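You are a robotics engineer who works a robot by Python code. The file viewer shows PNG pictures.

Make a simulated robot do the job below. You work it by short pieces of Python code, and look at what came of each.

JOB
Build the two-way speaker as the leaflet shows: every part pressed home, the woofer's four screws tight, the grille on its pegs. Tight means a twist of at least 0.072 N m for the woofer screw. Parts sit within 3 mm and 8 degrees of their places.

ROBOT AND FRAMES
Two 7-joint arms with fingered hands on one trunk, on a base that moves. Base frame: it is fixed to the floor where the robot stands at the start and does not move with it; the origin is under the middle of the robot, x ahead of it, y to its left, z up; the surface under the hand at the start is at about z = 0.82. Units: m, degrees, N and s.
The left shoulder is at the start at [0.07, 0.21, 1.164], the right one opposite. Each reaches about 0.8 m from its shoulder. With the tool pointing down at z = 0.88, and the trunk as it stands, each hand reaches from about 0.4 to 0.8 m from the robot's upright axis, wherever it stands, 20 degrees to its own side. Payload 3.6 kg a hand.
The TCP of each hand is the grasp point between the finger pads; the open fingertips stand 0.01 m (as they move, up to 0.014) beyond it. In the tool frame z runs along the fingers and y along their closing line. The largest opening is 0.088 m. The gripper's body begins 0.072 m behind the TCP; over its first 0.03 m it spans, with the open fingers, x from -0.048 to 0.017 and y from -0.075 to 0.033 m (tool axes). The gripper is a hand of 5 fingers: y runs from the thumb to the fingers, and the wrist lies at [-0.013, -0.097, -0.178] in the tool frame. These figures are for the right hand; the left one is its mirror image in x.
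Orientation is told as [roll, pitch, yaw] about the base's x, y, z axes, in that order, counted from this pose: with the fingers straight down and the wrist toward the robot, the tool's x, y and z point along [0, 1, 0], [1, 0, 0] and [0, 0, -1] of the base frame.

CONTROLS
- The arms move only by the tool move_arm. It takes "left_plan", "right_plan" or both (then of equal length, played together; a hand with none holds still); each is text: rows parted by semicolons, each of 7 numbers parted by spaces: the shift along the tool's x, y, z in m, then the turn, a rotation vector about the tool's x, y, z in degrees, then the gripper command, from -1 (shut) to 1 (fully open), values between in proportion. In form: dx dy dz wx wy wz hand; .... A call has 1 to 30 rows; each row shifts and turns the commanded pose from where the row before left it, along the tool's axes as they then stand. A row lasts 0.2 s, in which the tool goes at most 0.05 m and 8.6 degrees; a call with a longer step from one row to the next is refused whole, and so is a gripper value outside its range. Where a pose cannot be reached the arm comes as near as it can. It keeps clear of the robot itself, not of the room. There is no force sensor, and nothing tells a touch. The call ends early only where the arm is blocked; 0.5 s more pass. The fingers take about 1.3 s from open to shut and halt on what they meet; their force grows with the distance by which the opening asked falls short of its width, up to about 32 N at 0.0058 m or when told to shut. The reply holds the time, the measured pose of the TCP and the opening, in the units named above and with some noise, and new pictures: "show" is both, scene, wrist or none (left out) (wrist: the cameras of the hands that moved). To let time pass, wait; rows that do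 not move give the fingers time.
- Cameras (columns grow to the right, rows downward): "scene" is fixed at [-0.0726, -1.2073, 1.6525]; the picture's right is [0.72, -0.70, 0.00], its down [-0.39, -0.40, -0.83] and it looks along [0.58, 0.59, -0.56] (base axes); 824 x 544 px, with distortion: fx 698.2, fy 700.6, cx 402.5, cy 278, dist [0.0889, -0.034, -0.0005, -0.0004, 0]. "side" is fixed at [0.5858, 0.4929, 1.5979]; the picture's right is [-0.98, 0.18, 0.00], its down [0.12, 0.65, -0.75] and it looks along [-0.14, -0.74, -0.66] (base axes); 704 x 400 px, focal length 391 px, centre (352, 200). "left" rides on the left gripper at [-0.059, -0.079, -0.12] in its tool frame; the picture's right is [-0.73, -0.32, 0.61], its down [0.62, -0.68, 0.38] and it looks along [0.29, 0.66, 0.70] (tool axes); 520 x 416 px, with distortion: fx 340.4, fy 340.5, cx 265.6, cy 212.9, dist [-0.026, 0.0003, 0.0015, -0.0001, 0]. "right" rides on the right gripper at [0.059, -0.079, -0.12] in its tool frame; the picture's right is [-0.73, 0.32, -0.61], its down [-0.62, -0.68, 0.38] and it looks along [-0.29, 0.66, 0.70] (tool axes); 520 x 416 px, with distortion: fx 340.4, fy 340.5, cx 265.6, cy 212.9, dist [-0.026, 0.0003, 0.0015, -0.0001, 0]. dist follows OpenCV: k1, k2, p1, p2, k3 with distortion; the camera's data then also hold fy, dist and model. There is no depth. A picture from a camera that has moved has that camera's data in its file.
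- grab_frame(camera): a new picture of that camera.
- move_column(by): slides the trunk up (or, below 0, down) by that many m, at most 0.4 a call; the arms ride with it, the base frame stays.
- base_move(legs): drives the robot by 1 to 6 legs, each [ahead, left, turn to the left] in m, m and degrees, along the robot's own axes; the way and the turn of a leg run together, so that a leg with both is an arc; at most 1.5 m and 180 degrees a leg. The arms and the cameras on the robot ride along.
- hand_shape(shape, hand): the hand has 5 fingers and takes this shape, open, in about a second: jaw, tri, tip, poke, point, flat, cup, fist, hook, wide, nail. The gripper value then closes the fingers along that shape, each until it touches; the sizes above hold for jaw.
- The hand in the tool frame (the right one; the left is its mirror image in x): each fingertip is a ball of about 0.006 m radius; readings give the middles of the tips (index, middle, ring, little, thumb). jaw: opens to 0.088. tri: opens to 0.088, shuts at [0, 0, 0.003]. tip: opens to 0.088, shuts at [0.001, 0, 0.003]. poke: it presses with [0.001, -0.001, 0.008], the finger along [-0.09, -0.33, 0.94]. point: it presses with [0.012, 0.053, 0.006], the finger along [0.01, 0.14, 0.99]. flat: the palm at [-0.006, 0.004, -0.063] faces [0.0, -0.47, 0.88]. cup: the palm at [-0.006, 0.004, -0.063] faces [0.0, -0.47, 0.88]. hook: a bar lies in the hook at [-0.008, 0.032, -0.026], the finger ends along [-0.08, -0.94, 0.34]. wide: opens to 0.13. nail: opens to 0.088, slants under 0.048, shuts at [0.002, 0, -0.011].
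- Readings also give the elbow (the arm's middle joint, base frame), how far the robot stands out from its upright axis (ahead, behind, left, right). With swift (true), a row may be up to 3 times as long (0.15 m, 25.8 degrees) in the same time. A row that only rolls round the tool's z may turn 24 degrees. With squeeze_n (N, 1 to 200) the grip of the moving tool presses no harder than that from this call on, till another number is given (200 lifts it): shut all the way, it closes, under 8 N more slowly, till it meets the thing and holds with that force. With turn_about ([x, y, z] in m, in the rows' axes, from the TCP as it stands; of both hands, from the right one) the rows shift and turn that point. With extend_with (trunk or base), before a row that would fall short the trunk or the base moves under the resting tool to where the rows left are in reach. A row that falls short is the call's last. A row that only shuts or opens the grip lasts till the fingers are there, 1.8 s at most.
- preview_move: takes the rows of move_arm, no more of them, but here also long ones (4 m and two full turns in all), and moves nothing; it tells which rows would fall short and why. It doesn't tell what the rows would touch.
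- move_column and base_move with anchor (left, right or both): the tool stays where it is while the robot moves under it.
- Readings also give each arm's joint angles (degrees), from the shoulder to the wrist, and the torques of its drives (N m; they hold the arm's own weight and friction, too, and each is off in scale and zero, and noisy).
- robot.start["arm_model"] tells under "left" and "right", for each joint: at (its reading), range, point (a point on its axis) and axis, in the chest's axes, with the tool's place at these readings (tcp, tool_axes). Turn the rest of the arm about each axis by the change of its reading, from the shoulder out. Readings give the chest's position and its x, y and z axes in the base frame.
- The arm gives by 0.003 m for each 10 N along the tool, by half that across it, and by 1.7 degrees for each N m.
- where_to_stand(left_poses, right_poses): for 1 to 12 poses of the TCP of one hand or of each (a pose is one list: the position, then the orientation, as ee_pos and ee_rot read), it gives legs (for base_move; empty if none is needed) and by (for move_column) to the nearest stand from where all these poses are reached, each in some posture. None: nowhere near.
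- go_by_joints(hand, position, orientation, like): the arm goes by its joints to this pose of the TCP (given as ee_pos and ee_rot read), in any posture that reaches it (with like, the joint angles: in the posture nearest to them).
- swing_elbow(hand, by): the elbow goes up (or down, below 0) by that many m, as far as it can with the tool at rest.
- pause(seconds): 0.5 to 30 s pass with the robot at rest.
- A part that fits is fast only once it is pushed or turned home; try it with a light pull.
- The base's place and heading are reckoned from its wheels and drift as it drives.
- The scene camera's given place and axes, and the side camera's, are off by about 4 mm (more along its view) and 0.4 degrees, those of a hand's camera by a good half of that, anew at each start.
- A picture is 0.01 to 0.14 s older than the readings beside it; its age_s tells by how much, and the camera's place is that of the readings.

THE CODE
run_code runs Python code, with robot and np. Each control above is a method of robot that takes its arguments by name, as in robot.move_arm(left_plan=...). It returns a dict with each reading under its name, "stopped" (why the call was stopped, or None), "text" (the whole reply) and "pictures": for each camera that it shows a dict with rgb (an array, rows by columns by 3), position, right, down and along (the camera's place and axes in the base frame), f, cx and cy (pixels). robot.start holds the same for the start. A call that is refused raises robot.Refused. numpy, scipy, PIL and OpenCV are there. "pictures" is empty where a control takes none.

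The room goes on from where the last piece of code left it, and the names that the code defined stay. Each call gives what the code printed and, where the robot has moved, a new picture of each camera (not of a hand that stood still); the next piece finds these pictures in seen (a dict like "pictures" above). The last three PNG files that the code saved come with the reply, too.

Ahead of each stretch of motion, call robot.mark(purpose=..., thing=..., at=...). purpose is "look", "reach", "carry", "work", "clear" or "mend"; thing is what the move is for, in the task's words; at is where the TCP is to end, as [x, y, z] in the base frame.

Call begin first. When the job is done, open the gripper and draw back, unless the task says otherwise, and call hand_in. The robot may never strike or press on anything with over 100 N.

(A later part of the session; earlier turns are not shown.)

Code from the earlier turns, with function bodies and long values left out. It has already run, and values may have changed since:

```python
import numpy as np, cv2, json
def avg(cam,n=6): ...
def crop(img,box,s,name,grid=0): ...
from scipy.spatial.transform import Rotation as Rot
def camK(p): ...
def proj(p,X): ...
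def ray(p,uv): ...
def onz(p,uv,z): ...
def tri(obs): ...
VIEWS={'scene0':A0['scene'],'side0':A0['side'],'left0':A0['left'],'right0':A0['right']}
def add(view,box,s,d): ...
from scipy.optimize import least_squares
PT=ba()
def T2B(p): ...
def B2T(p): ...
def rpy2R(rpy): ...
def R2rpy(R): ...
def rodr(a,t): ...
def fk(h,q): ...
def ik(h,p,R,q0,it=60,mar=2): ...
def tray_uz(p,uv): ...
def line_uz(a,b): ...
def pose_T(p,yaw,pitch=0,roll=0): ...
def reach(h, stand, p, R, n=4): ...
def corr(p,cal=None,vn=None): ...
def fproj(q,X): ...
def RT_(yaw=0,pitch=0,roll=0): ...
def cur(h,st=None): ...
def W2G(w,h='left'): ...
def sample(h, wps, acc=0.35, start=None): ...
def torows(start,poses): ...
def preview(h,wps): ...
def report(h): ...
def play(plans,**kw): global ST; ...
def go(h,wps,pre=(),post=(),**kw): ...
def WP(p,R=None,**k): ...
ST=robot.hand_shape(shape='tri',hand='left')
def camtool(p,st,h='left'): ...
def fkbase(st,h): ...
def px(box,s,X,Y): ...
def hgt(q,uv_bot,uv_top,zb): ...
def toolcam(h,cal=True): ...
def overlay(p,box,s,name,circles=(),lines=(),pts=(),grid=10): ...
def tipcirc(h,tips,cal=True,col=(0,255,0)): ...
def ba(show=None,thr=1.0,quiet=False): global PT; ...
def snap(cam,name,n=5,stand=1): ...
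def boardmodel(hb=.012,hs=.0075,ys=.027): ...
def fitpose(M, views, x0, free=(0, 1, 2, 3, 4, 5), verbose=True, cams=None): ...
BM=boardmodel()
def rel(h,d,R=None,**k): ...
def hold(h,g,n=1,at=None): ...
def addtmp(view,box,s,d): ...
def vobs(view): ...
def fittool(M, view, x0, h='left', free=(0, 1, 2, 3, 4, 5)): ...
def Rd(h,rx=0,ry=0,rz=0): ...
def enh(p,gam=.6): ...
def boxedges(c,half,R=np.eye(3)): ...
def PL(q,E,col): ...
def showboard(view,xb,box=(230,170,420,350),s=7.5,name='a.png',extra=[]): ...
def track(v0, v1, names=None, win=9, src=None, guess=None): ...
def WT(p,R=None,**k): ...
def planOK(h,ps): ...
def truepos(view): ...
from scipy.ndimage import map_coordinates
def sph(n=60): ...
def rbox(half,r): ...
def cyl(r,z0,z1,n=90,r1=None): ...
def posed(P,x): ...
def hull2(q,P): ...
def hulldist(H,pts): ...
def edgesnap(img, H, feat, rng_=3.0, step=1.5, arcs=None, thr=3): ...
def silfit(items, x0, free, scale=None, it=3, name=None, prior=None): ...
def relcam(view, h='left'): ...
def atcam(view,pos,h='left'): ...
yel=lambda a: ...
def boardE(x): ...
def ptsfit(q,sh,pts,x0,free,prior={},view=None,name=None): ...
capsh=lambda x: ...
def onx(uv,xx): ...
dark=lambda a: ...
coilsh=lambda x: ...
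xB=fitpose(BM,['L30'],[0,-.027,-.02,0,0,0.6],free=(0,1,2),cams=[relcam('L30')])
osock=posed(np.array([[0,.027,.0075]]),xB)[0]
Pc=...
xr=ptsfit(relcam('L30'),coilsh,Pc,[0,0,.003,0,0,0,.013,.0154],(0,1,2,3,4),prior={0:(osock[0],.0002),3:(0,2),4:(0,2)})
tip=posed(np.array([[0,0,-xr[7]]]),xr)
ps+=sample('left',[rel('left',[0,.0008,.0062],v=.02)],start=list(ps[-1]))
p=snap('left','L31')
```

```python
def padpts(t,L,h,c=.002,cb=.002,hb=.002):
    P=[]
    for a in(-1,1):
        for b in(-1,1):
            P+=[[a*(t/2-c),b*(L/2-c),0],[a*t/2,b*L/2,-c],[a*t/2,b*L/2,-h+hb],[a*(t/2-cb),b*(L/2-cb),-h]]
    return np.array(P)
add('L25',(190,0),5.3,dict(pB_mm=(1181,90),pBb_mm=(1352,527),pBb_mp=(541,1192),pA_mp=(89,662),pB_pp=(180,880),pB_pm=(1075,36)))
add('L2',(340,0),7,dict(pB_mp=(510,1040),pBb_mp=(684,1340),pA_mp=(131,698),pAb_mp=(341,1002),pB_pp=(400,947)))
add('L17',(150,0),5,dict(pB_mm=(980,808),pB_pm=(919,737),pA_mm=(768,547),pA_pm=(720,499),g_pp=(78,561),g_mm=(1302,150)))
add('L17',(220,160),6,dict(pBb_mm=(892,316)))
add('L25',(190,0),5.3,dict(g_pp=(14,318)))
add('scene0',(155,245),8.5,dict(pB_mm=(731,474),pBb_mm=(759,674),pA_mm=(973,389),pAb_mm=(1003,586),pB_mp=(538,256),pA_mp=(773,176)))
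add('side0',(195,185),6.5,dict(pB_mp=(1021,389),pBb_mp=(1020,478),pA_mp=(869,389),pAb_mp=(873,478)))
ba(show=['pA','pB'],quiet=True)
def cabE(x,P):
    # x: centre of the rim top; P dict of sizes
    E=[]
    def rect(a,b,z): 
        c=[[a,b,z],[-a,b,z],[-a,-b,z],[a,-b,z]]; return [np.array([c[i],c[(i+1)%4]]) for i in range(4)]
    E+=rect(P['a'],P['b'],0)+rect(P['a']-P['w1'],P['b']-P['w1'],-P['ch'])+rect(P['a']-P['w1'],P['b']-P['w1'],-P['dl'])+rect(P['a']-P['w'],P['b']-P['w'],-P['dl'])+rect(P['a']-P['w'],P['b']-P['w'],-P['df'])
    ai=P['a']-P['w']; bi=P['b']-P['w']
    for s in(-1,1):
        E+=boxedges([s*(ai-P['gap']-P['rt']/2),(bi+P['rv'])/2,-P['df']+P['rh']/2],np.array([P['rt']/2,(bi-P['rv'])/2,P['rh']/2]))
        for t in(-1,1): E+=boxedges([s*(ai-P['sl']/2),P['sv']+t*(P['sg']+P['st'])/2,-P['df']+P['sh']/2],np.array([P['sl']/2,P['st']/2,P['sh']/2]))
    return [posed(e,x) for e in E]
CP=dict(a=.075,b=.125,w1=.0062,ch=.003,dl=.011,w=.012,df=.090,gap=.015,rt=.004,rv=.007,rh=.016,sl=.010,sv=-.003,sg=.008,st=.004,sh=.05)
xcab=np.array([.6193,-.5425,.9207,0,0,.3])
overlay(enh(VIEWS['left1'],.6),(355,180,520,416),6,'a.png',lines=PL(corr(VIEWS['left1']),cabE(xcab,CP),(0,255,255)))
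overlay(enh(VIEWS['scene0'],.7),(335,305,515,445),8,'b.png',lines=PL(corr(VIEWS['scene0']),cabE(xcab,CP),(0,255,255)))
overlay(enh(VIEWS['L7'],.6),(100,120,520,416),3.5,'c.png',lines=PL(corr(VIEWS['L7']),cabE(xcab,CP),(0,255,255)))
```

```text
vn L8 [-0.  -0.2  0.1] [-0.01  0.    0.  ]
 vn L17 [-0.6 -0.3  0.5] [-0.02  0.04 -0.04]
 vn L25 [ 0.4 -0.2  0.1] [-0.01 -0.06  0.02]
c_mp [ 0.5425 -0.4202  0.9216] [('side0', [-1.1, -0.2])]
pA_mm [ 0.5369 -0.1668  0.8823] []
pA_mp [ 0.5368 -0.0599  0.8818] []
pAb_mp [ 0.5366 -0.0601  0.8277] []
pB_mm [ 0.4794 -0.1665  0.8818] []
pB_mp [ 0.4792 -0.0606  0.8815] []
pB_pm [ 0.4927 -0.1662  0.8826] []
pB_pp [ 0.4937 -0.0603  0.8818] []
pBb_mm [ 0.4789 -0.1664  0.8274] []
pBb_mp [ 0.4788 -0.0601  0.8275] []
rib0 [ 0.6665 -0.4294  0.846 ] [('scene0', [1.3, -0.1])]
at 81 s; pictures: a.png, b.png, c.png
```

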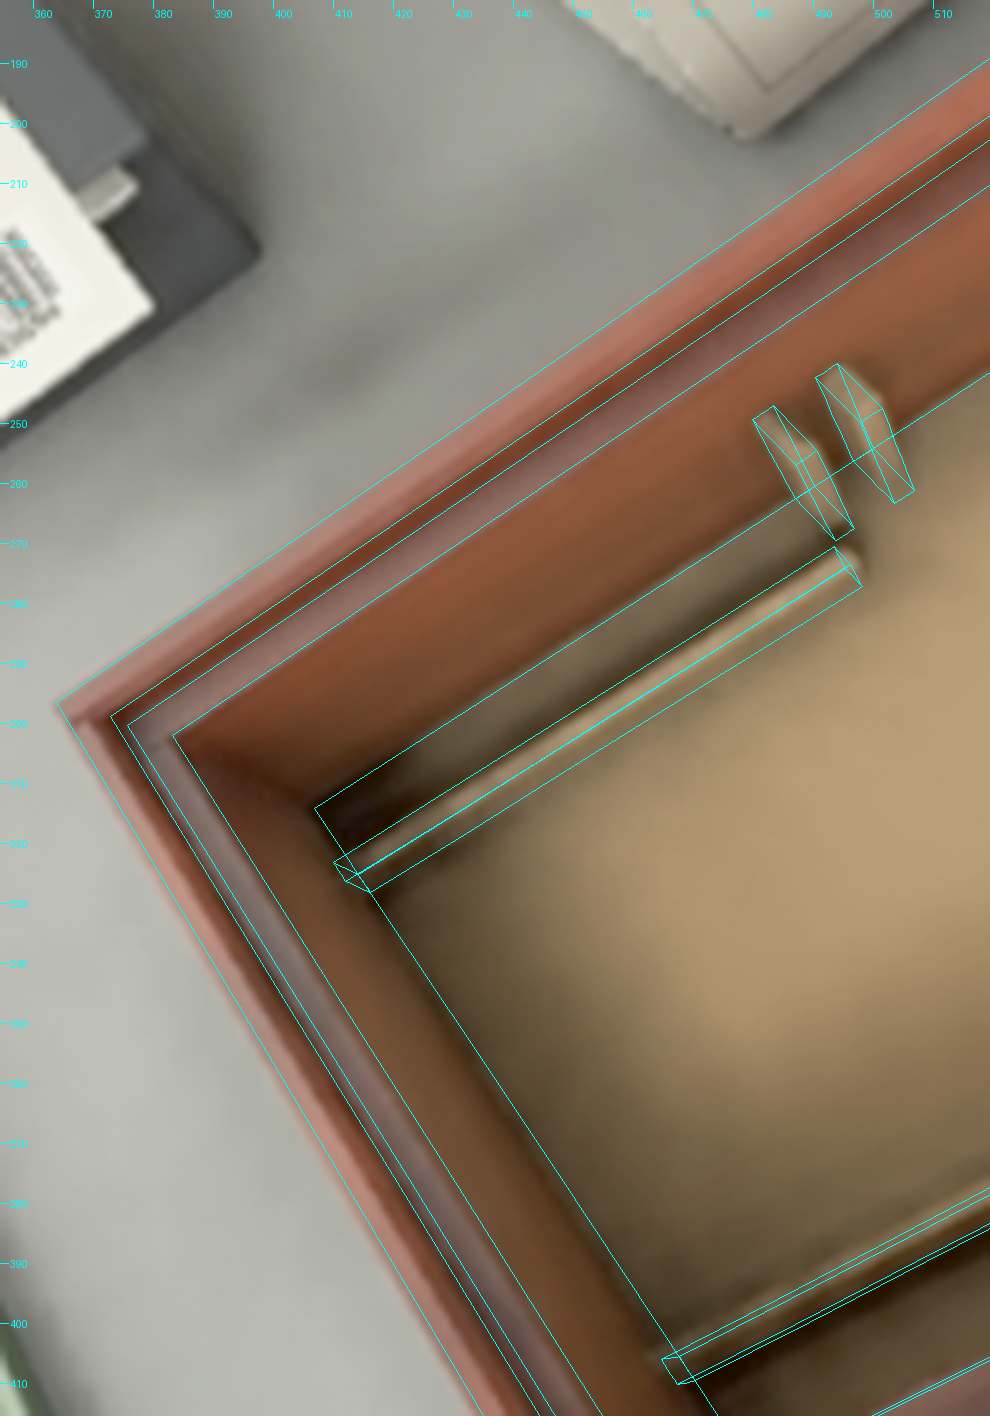

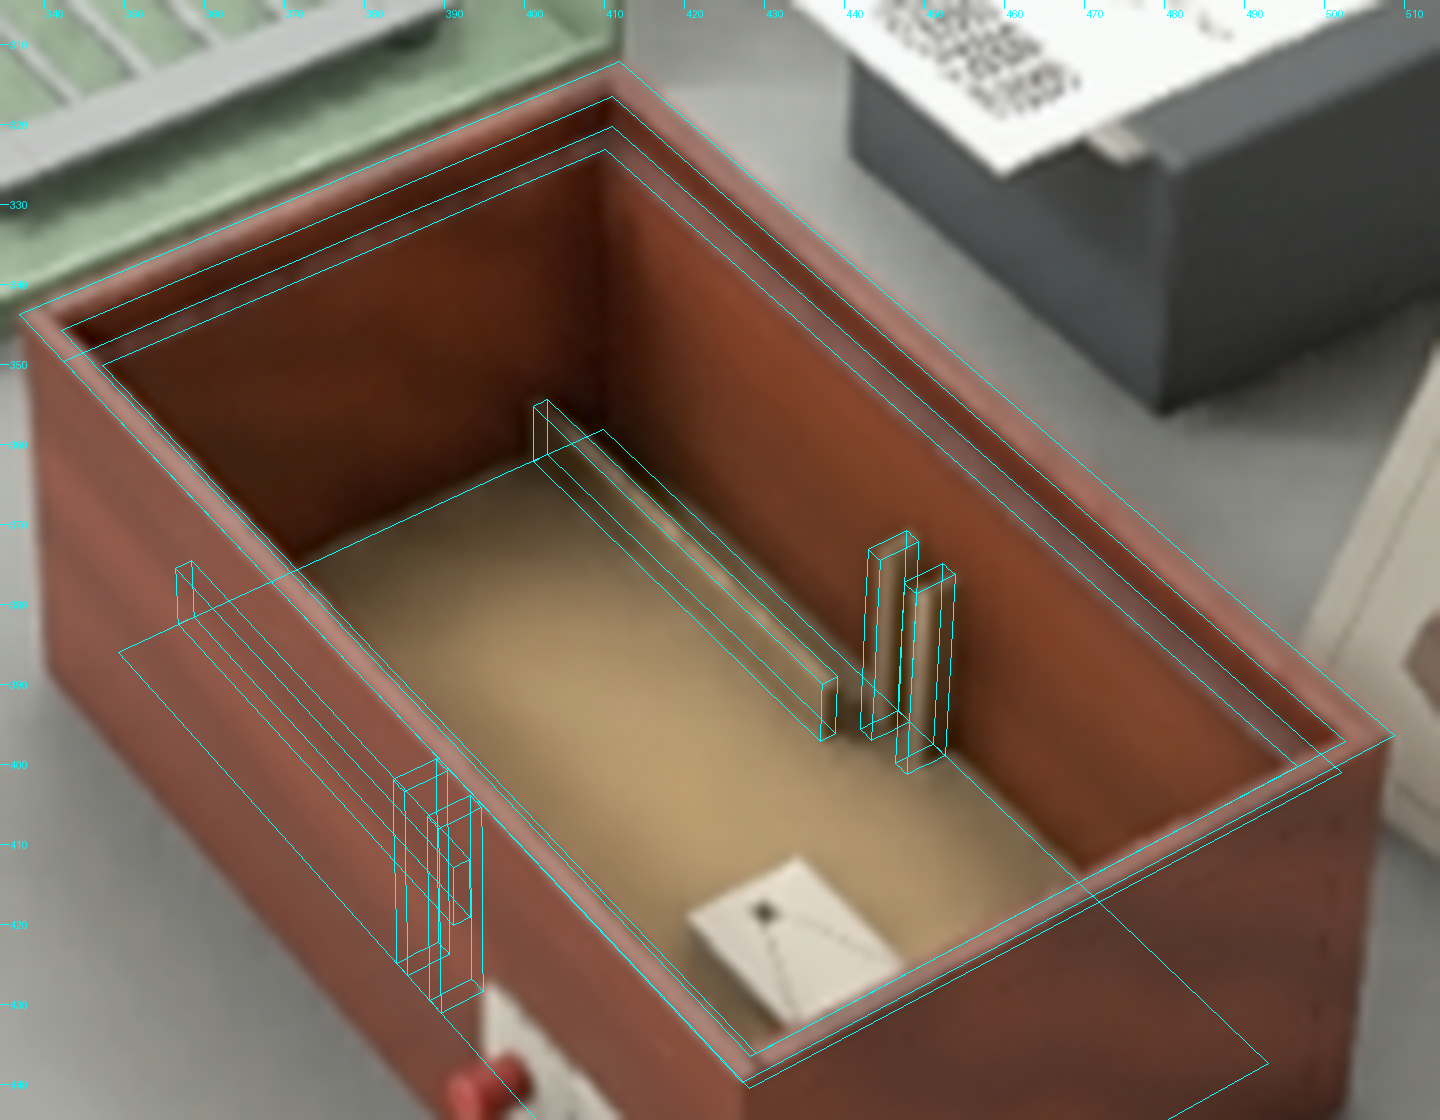

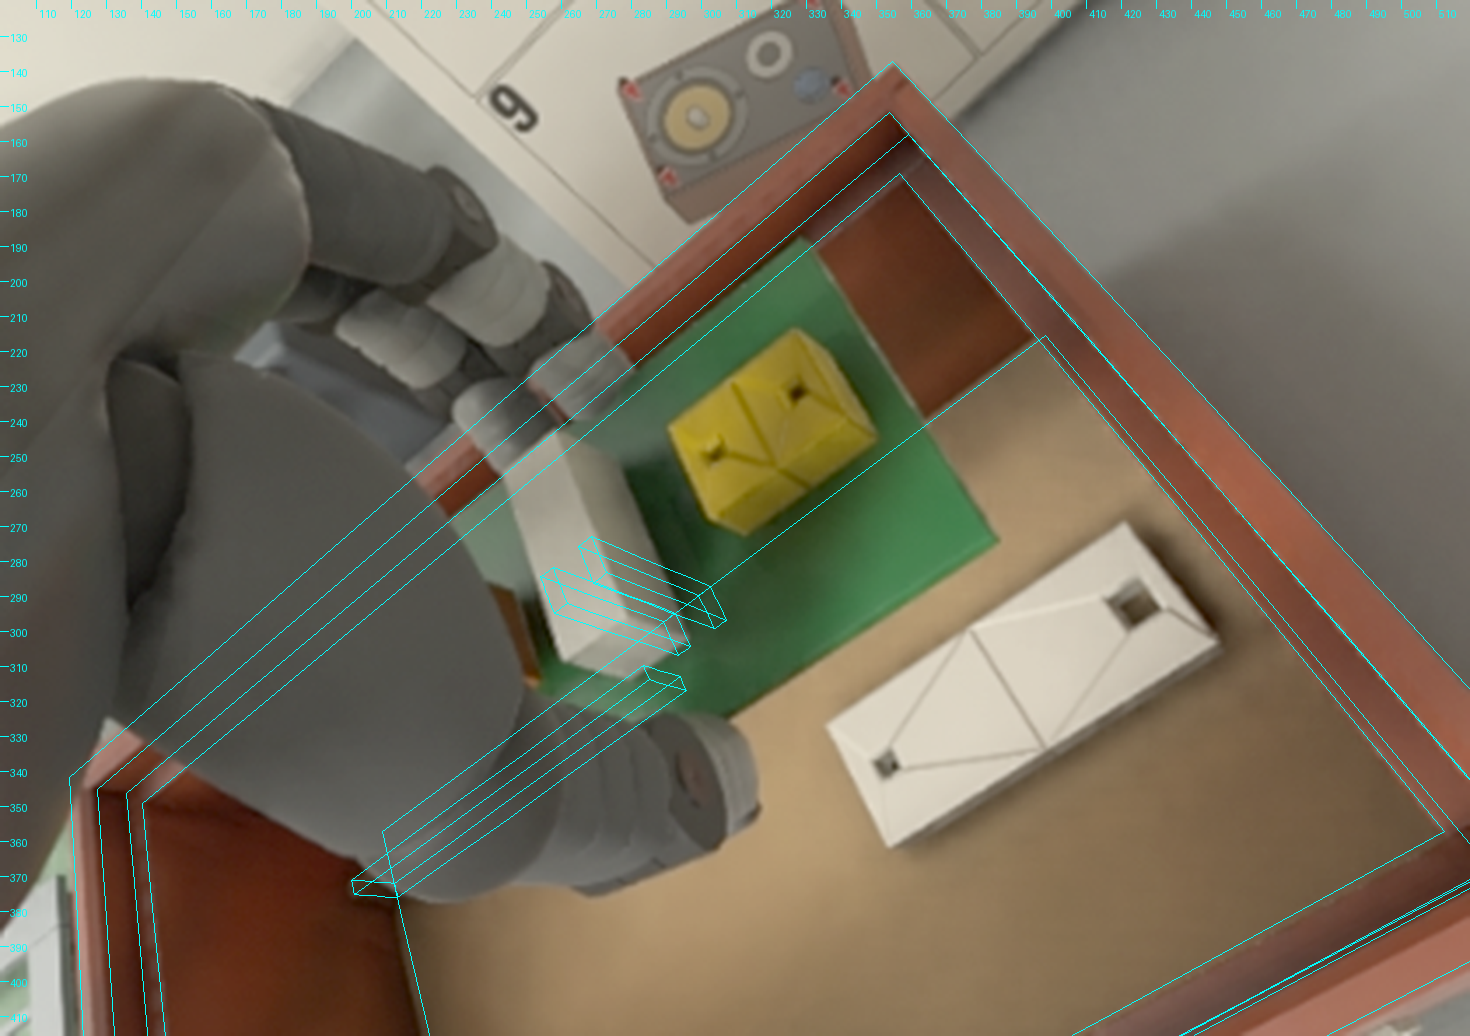

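```python
from matplotlib.path import Path as MPath
```

```text
Traceback (most recent call last):
  File "code66", line 2, in <module>
    from matplotlib.path import Path as MPath
ModuleNotFoundError: No module named 'matplotlib'
at 81 s; pictures: none, as the robot has not moved
```

```python
HANDPOLY=np.array([(0,180),(60,160),(130,135),(175,137),(200,150),(245,168),(285,205),(302,240),(300,262),(326,310),(324,355),(290,378),(225,384),(150,345),(125,335),(108,375),(78,416),(0,416)],np.float32)
def inpoly(poly,uv): 
    poly=np.array(poly,np.float32).reshape(-1,1,2)
    return np.array([cv2.pointPolygonTest(poly,(float(a),float(b)),True) for a,b in uv])
def occluded(c,X,boxes,eps=.0004):
    occ=np.zeros(len(X),bool); D=X-c; L=np.linalg.norm(D,axis=1)
    for lo,hi in boxes:
        with np.errstate(divide='ignore',invalid='ignore'):
            t0=(np.array(lo)+eps-c)/D; t1=(np.array(hi)-eps-c)/D
        tn=np.minimum(t0,t1).max(1); tf=np.maximum(t0,t1).min(1)
        occ|=(tn<tf)&(tn<1-.0003/L)&(tf>0)
    return occ
def cabboxes(P):
    a,b,w,w1=P['a'],P['b'],P['w'],P['w1']; B=[]
    for s in(-1,1):
        for ww,zt in((w,-P['dl']),(w1,-P['ch']),(w1-P['ch'],0)):
            B.append(([min(s*a,s*(a-ww)),-b,-.1],[max(s*a,s*(a-ww)),b,zt])); B.append(([-a,min(s*b,s*(b-ww)),-.1],[a,max(s*b,s*(b-ww)),zt]))
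    return B
def cablines(P,inner=True):
    E=[]
    def rect(a,b,z): 
        c=[[a,b,z],[-a,b,z],[-a,-b,z],[a,-b,z]]; return [np.array([c[i],c[(i+1)%4]],float) for i in range(4)]
    E+=rect(P['a'],P['b'],0)
    if inner:
        E+=rect(P['a']-P['w1'],P['b']-P['w1'],-P['ch'])+rect(P['a']-P['w'],P['b']-P['w'],-P['dl'])+rect(P['a']-P['w'],P['b']-P['w'],-P['df'])
    return E
def edgefit(items,x0,free,sc,it=4,rng0=4,thr=5,prior={},name=None,step=3,verbose=True):
    # items: dict(view,cam,lines=f(x)->list of segments (table frame),vis=f(x,X)->bool,mask=[polys])
    x=np.array(x0,float); sc=np.array(sc,float); free=list(free)
    for k in range(it):
        meas=[]
        for I in items:
            q=I['cam']; img=I.get('img'); 
            if img is None: img=I['img']=cv2.GaussianBlur(enh(VIEWS[I['view']],.6).astype(np.float32),(0,0),.6)
            E=I['lines'](x); idx=[];ts=[]
            for j,e in enumerate(E):
                if len(e)==2:
                    t=np.linspace(.03,.97,max(3,int(np.linalg.norm(e[1]-e[0])/I.get('ds',.002))))
                else: t=np.array([.5])
                idx+=[j]*len(t); ts+=list(t)
            idx=np.array(idx);ts=np.array(ts); EA=np.array(E); X=EA[idx,0]*(1-ts[:,None])+EA[idx,1]*ts[:,None]; dX=EA[idx,1]-EA[idx,0]; dX/=np.linalg.norm(dX,axis=1,keepdims=True)
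            XB=T2B(X); zc=(XB-q['position'])@q['along']; cosang=zc/np.linalg.norm(XB-q['position'],axis=1)
            uv=fproj(q,XB); T=fproj(q,T2B(X+dX*.001))-uv; N=np.c_[T[:,1],-T[:,0]]; N/=np.linalg.norm(N,axis=1,keepdims=True)
            h,w=img.shape[:2]; ok=(cosang>.6)&(uv[:,0]>6)&(uv[:,0]<w-7)&(uv[:,1]>6)&(uv[:,1]<h-7)
            if 'vis' in I: ok&=I['vis'](x,X,B2T(q['position']))
            for poly in I.get('mask',[]): ok[ok]&=inpoly(poly,uv[ok])<-2
            idx,ts,uv,N=idx[ok],ts[ok],uv[ok],N[ok]
            R=rng0 if k==0 else (2.5 if k==1 else 1.6); t=np.arange(-R-.75,R+.76,.25)
            pr=0
            for kk in(-1,0,1):
                S=uv[:,None,:]+N[:,None,:]*t[None,:,None]+kk*np.c_[-N[:,1],N[:,0]][:,None,:]
                pr=pr+np.stack([map_coordinates(img[...,c],[S[...,1],S[...,0]],order=1,mode='nearest') for c in range(3)],-1)/3
            g=np.linalg.norm(pr[:,6:]-pr[:,:-6],axis=2); tt=t[3:-3]; g2=g*np.exp(-.5*(tt/(R*1.2))**2); i=g2.argmax(1); gm=g[np.arange(len(g)),i]
            good=(gm>thr)&(i>0)&(i<g.shape[1]-1); ii=np.clip(i,1,g.shape[1]-2); a,b,c=[g[np.arange(len(g)),ii+d] for d in(-1,0,1)]
            off=tt[ii]+.25*np.clip((a-c)/(2*(a-2*b+c)-1e-9),-2,2)
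            meas.append((idx[good],ts[good],(uv+N*off[:,None])[good],N[good],np.clip(gm[good]/20,.3,1)))
        def f(y):
            z=x.copy(); z[free]=y; r=[]
            for I,(idx,ts,m,N,w) in zip(items,meas):
                if not len(idx): continue
                EA=np.array(I['lines'](z)); X=EA[idx,0]*(1-ts[:,None])+EA[idx,1]*ts[:,None]
                r.append(((fproj(I['cam'],T2B(X))-m)*N).sum(1)*w)
            r.append(np.array([(z[i]-mu)/s_ for i,(mu,s_) in prior.items()]))
            return np.concatenate(r)
        s=least_squares(f,x[free],x_scale=sc[free],loss='cauchy' if k else 'soft_l1',f_scale=.6); x[free]=s.x
    r=f(s.x); J=s.jac*sc[free]; sd_=np.sqrt(np.diag(np.linalg.pinv(J.T@J)))*1.5
    if verbose: print('edgefit',np.round(x[free]/sc[free],2),'n',len(r),'med',np.median(np.abs(r)).round(2),'sd',np.round(sd_,2))
    if name:
        I=items[0]; m=meas[0][2]; lo=np.maximum(m.min(0)-12,0).astype(int); hi=np.minimum(m.max(0)+12,I['img'].shape[1::-1]).astype(int); b=(lo[0],lo[1],hi[0],hi[1]); ss=min(1400/(hi[0]-lo[0]),1200/(hi[1]-lo[1]))
        L=[e for e in I['lines'](x) if ((T2B(e)-I['cam']['position'])@I['cam']['along']).min()>.02]
        overlay(enh(VIEWS[I['view']],.6),b,ss,name,lines=PL(I['cam'],L,(0,255,255)),circles=[(u,.3,(255,0,0)) for u in m])
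    return x
def cabvis(P,off=0,extra=[]):
    def vis(x,X,c):
        xx=x[off:off+6]; R=Rot.from_rotvec(xx[3:6],degrees=True).as_matrix()
        return ~occluded((c-xx[:3])@R,(X-xx[:3])@R,cabboxes(P)+extra)
    return vis
BOARDBOX=[([-.027,-.109,-.09],[.027,-.019,-.076]),([-.016,-.104,-.09],[.016,-.022,-.05])]
keys=['a','b','w1','ch','dl','w','df']
vs=['L7','left1','scene0','L20','L27','L11','L31']
def mk(i,v):
    off=7+6*i if i>2 else 7
    def lines(x,off=off):
        P=dict(CP); P.update(zip(keys,x[:7])); return [posed(e,x[off:off+6]) for e in cablines(P)]
    mask=[HANDPOLY] if v[0] in 'Ll' else []
    if v=='L7': mask.append([(225,265),(330,180),(392,275),(300,335)])
    return dict(view=v,cam=corr(VIEWS[v]),lines=lines,vis=cabvis(CP,off,BOARDBOX if i>2 else []),mask=mask,ds=.002 if v!='scene0' else .004)
items=[mk(i,v) for i,v in enumerate(vs)]
x0=np.r_[[CP[k] for k in keys],np.tile(xcab,3),np.tile(xcab+[.0012,0,0,0,0,.4],4)]
sc=np.r_[[.001]*7,np.tile([.001]*3+[1]*3,7)]
free=list(range(7))+[7,8,9,12]+sum([[7+6*i,8+6*i,9+6*i,12+6*i] for i in range(3,7)],[])
xx=edgefit(items,x0,free,sc,name='a.png',rng0=4,it=5)
CP.update(zip(keys,xx[:7])); print(CP)
xcab0=xx[7:13].copy()
edgefit([items[4]],xx,[31,32,33,36],sc,name='b.png',it=2);
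```

```text
edgefit [  75.07  125.39    6.04    2.     11.36   11.85   88.    619.05 -541.86  920.59    0.18  619.5  -542.6   919.05    0.58  618.93 -541.87  918.52    0.58
  620.2  -542.14  919.74    0.54  620.51 -542.42  919.16    0.47] n 2620 med 0.16 sd [0.09 0.09 0.05 0.11 0.13 0.06 0.19 0.1  0.09 0.2  0.05 0.95 0.11 0.94 0.08 0.19 0.11 0.19 0.12 0.15 0.09 0.15 0.06 0.19 0.1  0.12 0.12]
{'a': np.float64(0.07506533507796756), 'b': np.float64(0.12539495767274306), 'w1': np.float64(0.0060423335741110005), 'ch': np.float64(0.0019987201865701546), 'dl': np.float64(0.011360511105711894), 'w': np.float64(0.011850634656885241), 'df': np.float64(0.08799935647964774), 'gap': 0.015, 'rt': 0.004, 'rv': 0.007, 'rh': 0.016, 'sl': 0.01, 'sv': -0.003, 'sg': 0.008, 'st': 0.004, 'sh': 0.05}
edgefit [ 618.94 -541.85  918.47    0.57] n 420 med 0.18 sd [0.17 0.07 0.13 0.11]
at 81 s; pictures: a.png, b.png
```

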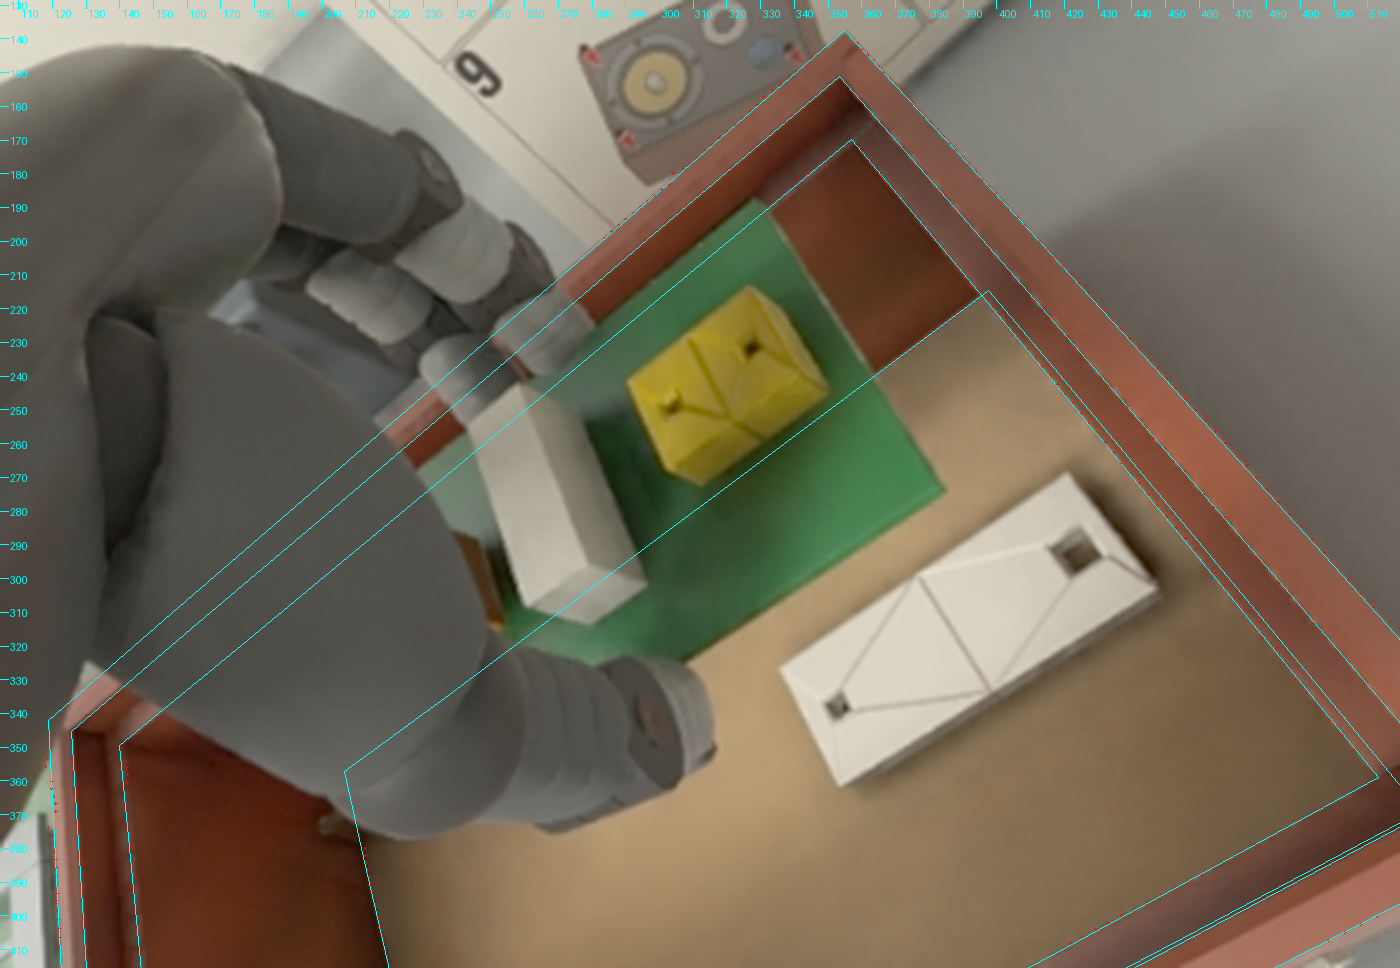

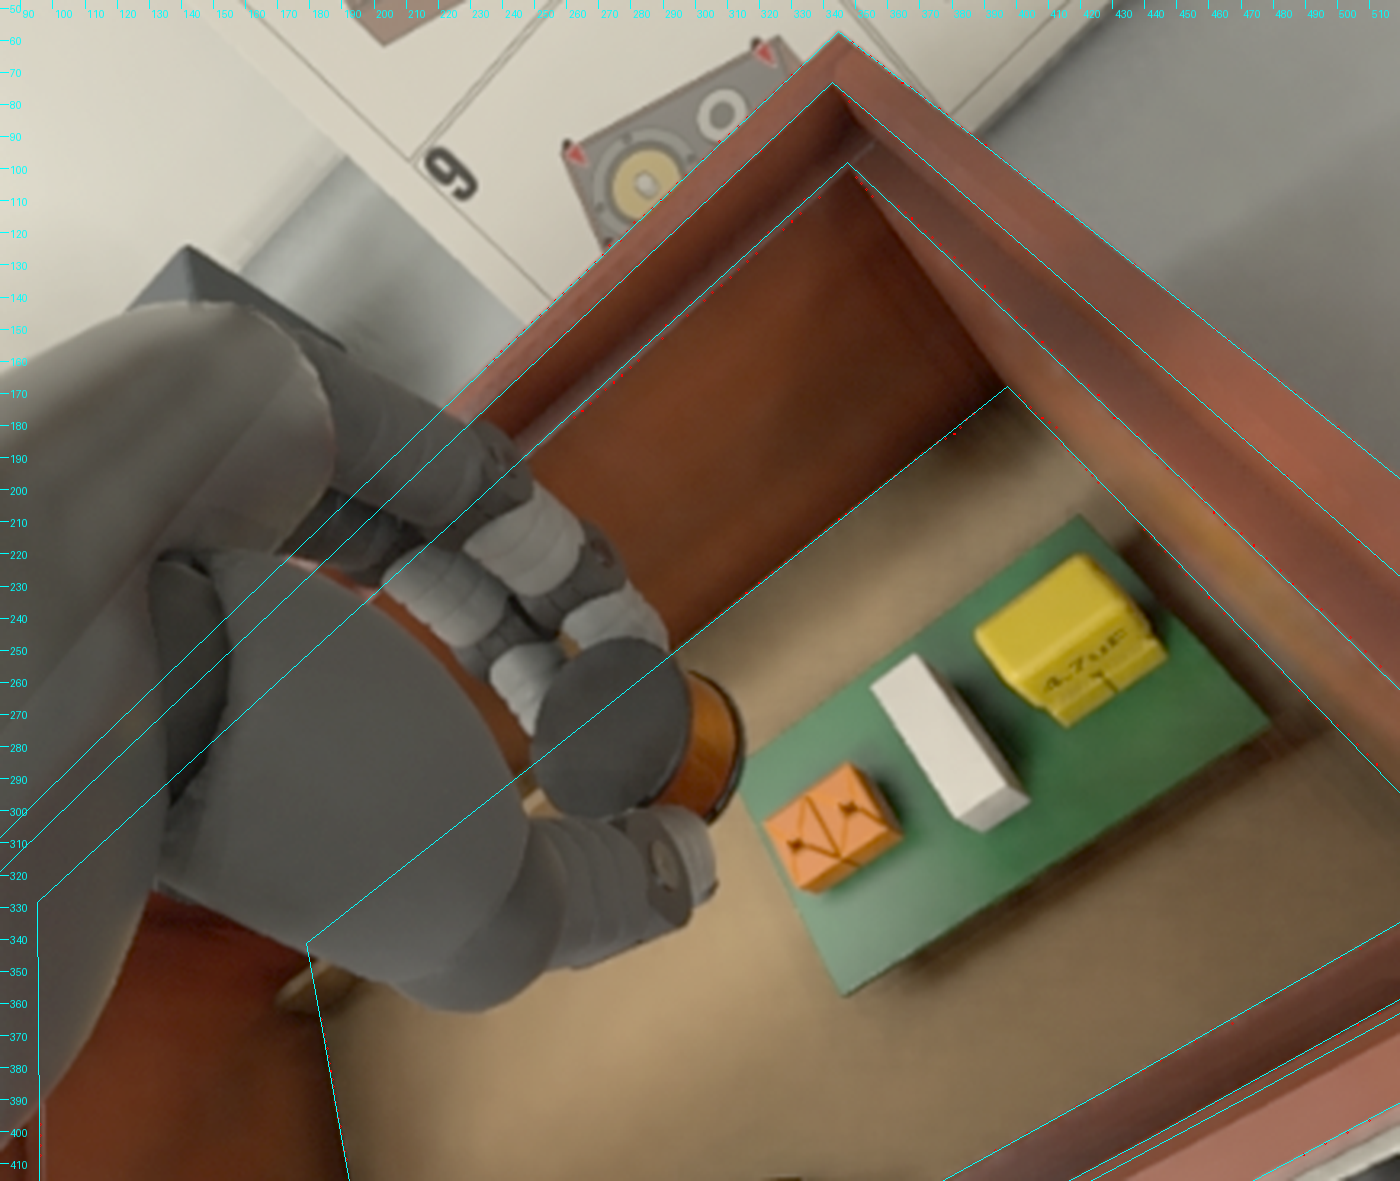

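```python
import inspect
a=robot.grab_frame(camera='scene'); b=robot.grab_frame(camera='side'); c=robot.grab_frame(camera='left')
def getpic(r,cam):
    return r['pictures'][cam] if 'pictures' in r else r
crop(getpic(a,'scene'),(0,0,824,544),1.8,'s.png'); crop(getpic(b,'side'),(0,0,704,400),2,'d.png'); crop(getpic(c,'left'),(0,0,520,416),2,'l.png')
```

```text
at 81 s; pictures: s.png, d.png, l.png
```

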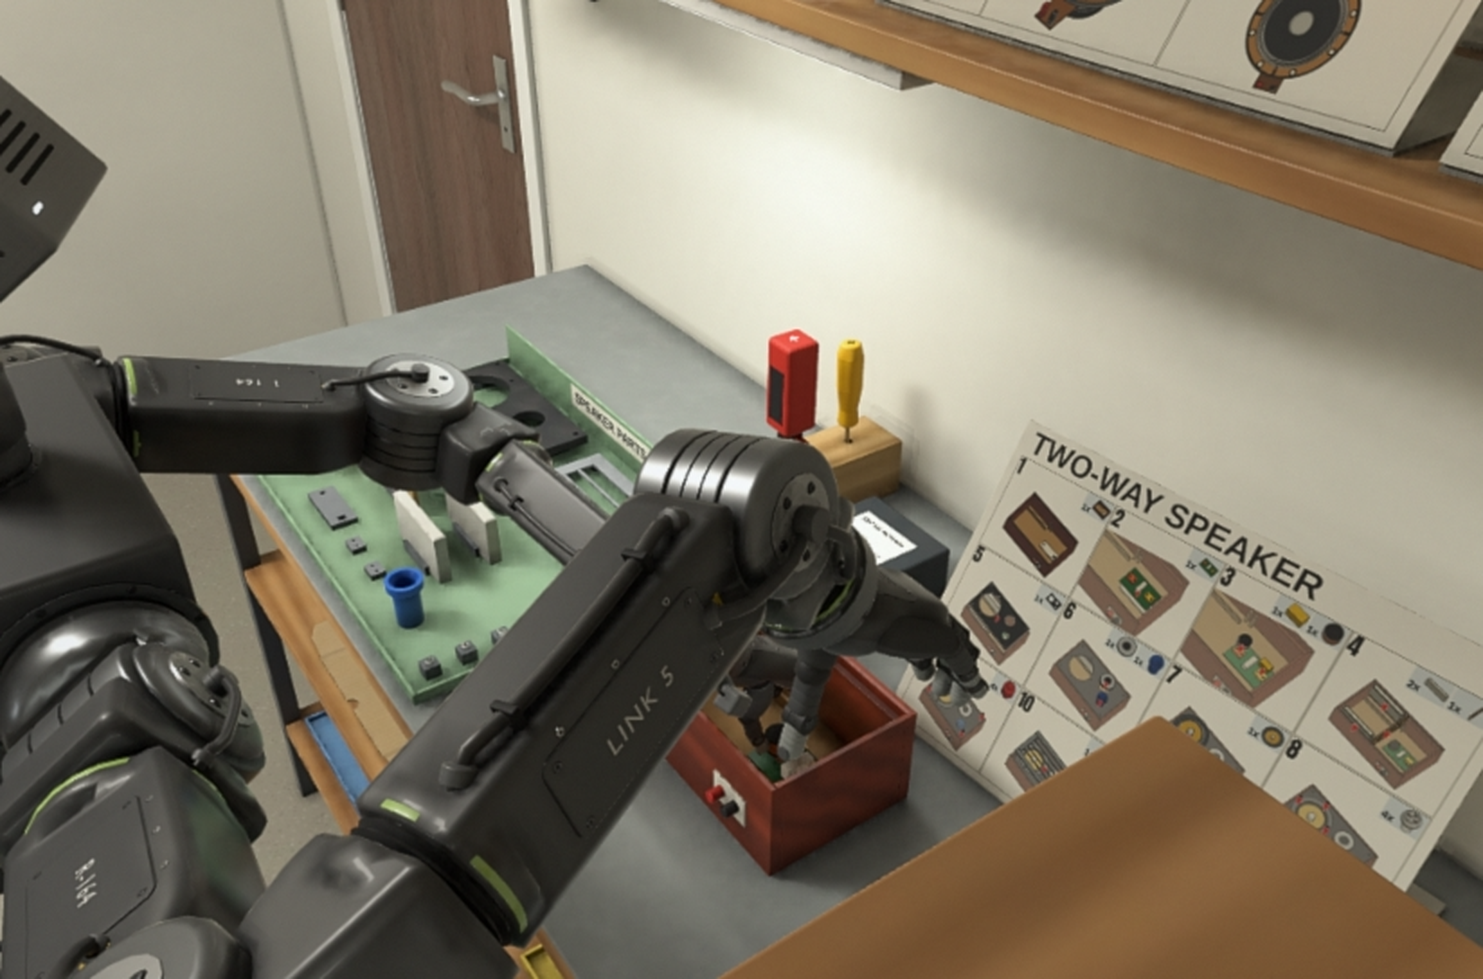

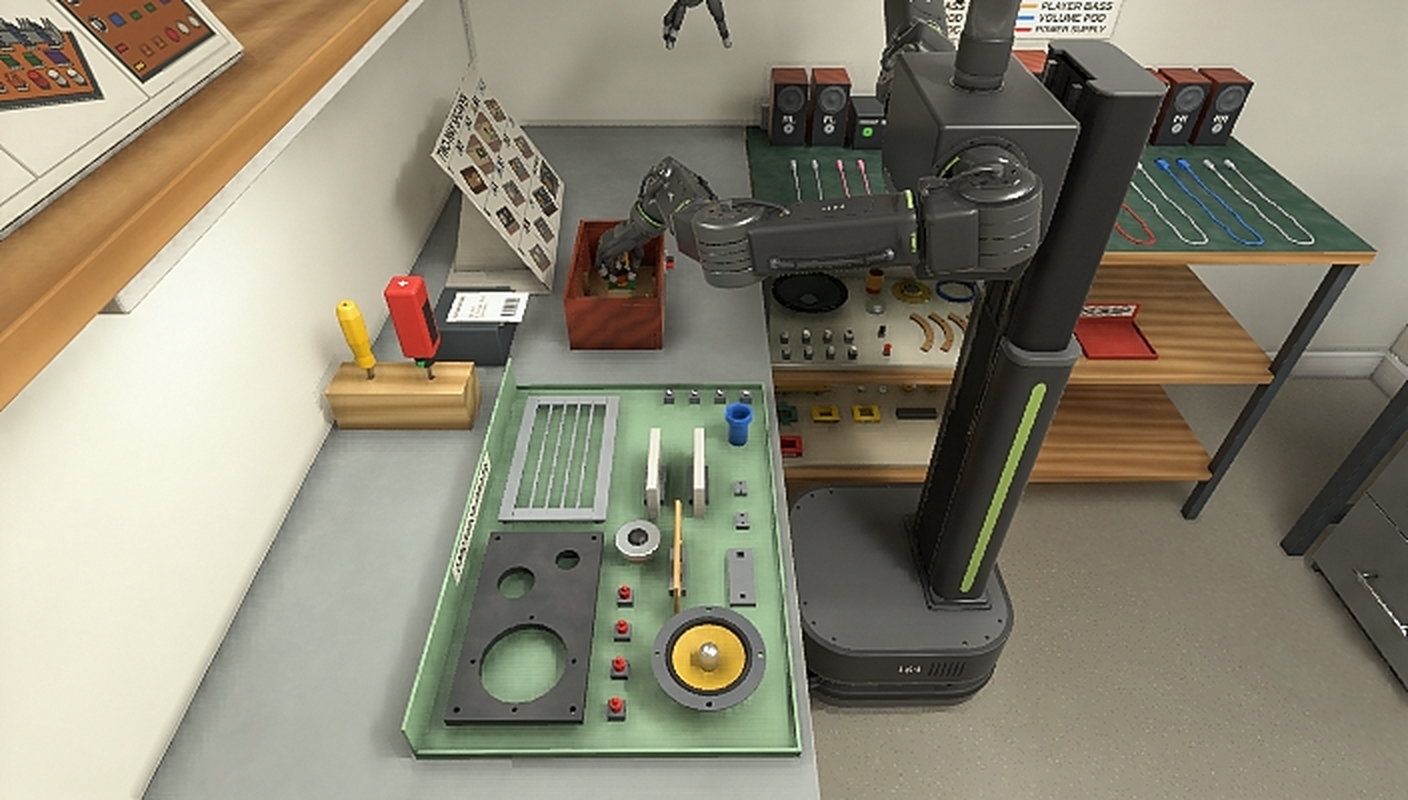

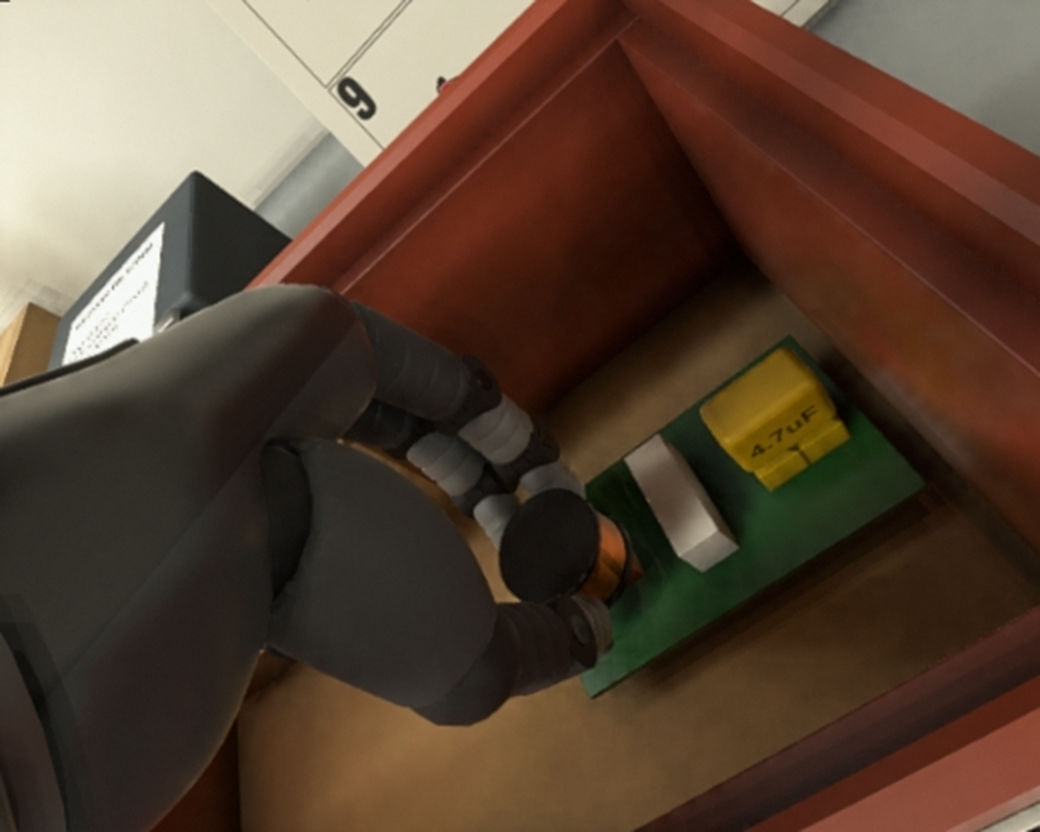

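```python
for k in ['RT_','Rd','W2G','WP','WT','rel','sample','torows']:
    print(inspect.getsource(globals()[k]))
for n in PT: 
    if n[:2] in('pA','pB','pa','br','sl','ri'): print(n,np.round(B2T(PT[n]),4))
print(CP)
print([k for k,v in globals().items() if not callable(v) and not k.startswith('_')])
print(ST['text'])
```

```text
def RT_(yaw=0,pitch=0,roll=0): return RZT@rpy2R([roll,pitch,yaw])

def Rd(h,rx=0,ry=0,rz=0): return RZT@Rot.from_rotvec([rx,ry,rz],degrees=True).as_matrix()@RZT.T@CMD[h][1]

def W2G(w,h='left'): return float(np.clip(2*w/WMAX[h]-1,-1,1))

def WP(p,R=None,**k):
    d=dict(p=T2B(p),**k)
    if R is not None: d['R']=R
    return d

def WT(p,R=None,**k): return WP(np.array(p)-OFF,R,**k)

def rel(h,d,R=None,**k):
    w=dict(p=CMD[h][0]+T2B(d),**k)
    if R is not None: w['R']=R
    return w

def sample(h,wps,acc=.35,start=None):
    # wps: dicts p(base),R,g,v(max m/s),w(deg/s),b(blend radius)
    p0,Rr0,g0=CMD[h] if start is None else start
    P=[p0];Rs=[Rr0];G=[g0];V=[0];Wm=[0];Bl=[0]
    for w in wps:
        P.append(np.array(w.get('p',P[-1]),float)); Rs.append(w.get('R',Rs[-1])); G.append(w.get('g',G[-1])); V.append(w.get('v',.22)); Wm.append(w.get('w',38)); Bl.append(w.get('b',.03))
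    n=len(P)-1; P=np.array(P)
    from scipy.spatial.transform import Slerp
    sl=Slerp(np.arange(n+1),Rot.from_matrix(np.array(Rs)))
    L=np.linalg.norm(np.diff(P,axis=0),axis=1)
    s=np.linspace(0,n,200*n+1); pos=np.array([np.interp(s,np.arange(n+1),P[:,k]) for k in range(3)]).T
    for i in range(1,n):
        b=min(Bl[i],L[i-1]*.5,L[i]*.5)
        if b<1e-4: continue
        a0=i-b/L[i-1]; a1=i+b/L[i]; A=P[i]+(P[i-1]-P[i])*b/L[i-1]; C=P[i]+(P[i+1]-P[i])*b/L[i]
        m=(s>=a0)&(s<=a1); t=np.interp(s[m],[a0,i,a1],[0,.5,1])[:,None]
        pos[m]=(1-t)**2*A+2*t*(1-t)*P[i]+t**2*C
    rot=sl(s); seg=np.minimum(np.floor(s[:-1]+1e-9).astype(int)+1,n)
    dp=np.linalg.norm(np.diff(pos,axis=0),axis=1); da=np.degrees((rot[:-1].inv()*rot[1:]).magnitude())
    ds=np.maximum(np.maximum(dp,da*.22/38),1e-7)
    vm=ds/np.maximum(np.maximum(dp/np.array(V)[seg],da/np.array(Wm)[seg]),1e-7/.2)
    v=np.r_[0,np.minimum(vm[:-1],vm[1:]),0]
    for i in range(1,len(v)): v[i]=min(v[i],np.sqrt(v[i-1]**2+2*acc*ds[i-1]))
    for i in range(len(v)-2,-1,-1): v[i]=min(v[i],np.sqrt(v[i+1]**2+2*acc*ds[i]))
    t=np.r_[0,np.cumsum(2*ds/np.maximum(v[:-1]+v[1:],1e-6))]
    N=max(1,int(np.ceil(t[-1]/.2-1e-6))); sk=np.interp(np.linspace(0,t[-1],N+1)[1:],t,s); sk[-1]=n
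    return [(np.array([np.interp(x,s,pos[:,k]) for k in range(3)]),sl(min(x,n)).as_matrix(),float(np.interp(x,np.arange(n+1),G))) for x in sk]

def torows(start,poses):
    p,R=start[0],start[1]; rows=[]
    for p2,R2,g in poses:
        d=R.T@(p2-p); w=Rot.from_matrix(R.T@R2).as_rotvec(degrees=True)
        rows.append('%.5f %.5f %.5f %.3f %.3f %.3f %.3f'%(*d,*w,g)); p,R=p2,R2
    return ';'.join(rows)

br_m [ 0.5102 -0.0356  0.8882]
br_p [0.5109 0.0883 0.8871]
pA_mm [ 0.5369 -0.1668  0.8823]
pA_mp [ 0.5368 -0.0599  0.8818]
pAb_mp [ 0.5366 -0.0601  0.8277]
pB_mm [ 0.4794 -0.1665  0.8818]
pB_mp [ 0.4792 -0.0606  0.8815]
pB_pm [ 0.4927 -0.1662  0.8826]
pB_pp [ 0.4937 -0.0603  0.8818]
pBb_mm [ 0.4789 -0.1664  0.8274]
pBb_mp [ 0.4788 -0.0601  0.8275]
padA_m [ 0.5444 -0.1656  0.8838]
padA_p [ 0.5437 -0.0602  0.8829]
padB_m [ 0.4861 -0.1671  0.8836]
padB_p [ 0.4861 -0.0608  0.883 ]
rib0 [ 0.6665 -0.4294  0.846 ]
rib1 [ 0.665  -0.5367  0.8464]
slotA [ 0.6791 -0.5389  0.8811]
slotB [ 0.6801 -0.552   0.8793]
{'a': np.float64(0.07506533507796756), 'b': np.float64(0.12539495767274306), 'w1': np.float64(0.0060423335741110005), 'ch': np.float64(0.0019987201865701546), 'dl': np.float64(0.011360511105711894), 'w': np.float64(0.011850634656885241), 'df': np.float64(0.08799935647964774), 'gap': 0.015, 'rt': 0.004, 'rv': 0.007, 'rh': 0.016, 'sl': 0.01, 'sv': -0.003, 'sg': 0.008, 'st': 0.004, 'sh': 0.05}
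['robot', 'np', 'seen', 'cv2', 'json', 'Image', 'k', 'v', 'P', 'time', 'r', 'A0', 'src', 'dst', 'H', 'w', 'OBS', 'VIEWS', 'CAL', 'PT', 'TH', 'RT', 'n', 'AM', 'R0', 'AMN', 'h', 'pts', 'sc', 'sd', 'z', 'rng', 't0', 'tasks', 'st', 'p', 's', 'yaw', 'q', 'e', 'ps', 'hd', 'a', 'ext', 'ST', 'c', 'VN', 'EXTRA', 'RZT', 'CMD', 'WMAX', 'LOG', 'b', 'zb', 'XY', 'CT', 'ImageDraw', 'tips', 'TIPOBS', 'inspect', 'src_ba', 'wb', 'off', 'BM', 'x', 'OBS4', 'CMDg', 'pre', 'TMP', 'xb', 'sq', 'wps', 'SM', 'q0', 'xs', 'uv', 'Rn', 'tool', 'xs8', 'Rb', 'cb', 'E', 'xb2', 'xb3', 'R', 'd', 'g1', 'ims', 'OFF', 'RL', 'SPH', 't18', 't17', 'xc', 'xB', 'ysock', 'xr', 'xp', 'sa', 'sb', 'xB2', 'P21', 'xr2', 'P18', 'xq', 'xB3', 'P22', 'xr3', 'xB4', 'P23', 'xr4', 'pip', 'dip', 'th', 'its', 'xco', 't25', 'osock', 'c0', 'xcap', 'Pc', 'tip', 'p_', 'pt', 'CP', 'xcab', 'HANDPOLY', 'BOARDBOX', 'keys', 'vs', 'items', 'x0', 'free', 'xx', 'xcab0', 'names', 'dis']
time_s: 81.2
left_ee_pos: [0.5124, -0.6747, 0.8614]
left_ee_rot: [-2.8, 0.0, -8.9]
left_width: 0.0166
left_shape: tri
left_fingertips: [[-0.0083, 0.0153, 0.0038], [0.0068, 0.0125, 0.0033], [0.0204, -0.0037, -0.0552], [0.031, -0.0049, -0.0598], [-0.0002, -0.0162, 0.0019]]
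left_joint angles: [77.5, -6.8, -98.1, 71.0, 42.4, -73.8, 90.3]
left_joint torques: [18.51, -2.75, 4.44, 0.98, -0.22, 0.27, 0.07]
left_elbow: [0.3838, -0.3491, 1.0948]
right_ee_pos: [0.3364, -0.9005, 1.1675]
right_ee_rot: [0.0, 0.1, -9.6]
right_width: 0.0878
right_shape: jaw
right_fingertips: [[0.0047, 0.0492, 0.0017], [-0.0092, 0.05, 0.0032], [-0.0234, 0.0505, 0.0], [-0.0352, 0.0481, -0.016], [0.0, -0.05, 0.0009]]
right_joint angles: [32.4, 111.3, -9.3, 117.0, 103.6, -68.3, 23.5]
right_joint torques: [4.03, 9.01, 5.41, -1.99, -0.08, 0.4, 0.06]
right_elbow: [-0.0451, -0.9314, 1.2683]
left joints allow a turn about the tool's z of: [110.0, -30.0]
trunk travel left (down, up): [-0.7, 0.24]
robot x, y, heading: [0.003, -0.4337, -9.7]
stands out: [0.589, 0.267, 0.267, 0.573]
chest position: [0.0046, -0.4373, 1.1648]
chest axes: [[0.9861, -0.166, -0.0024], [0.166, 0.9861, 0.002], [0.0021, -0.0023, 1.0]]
at 81 s; pictures: none, as the robot has not moved
```

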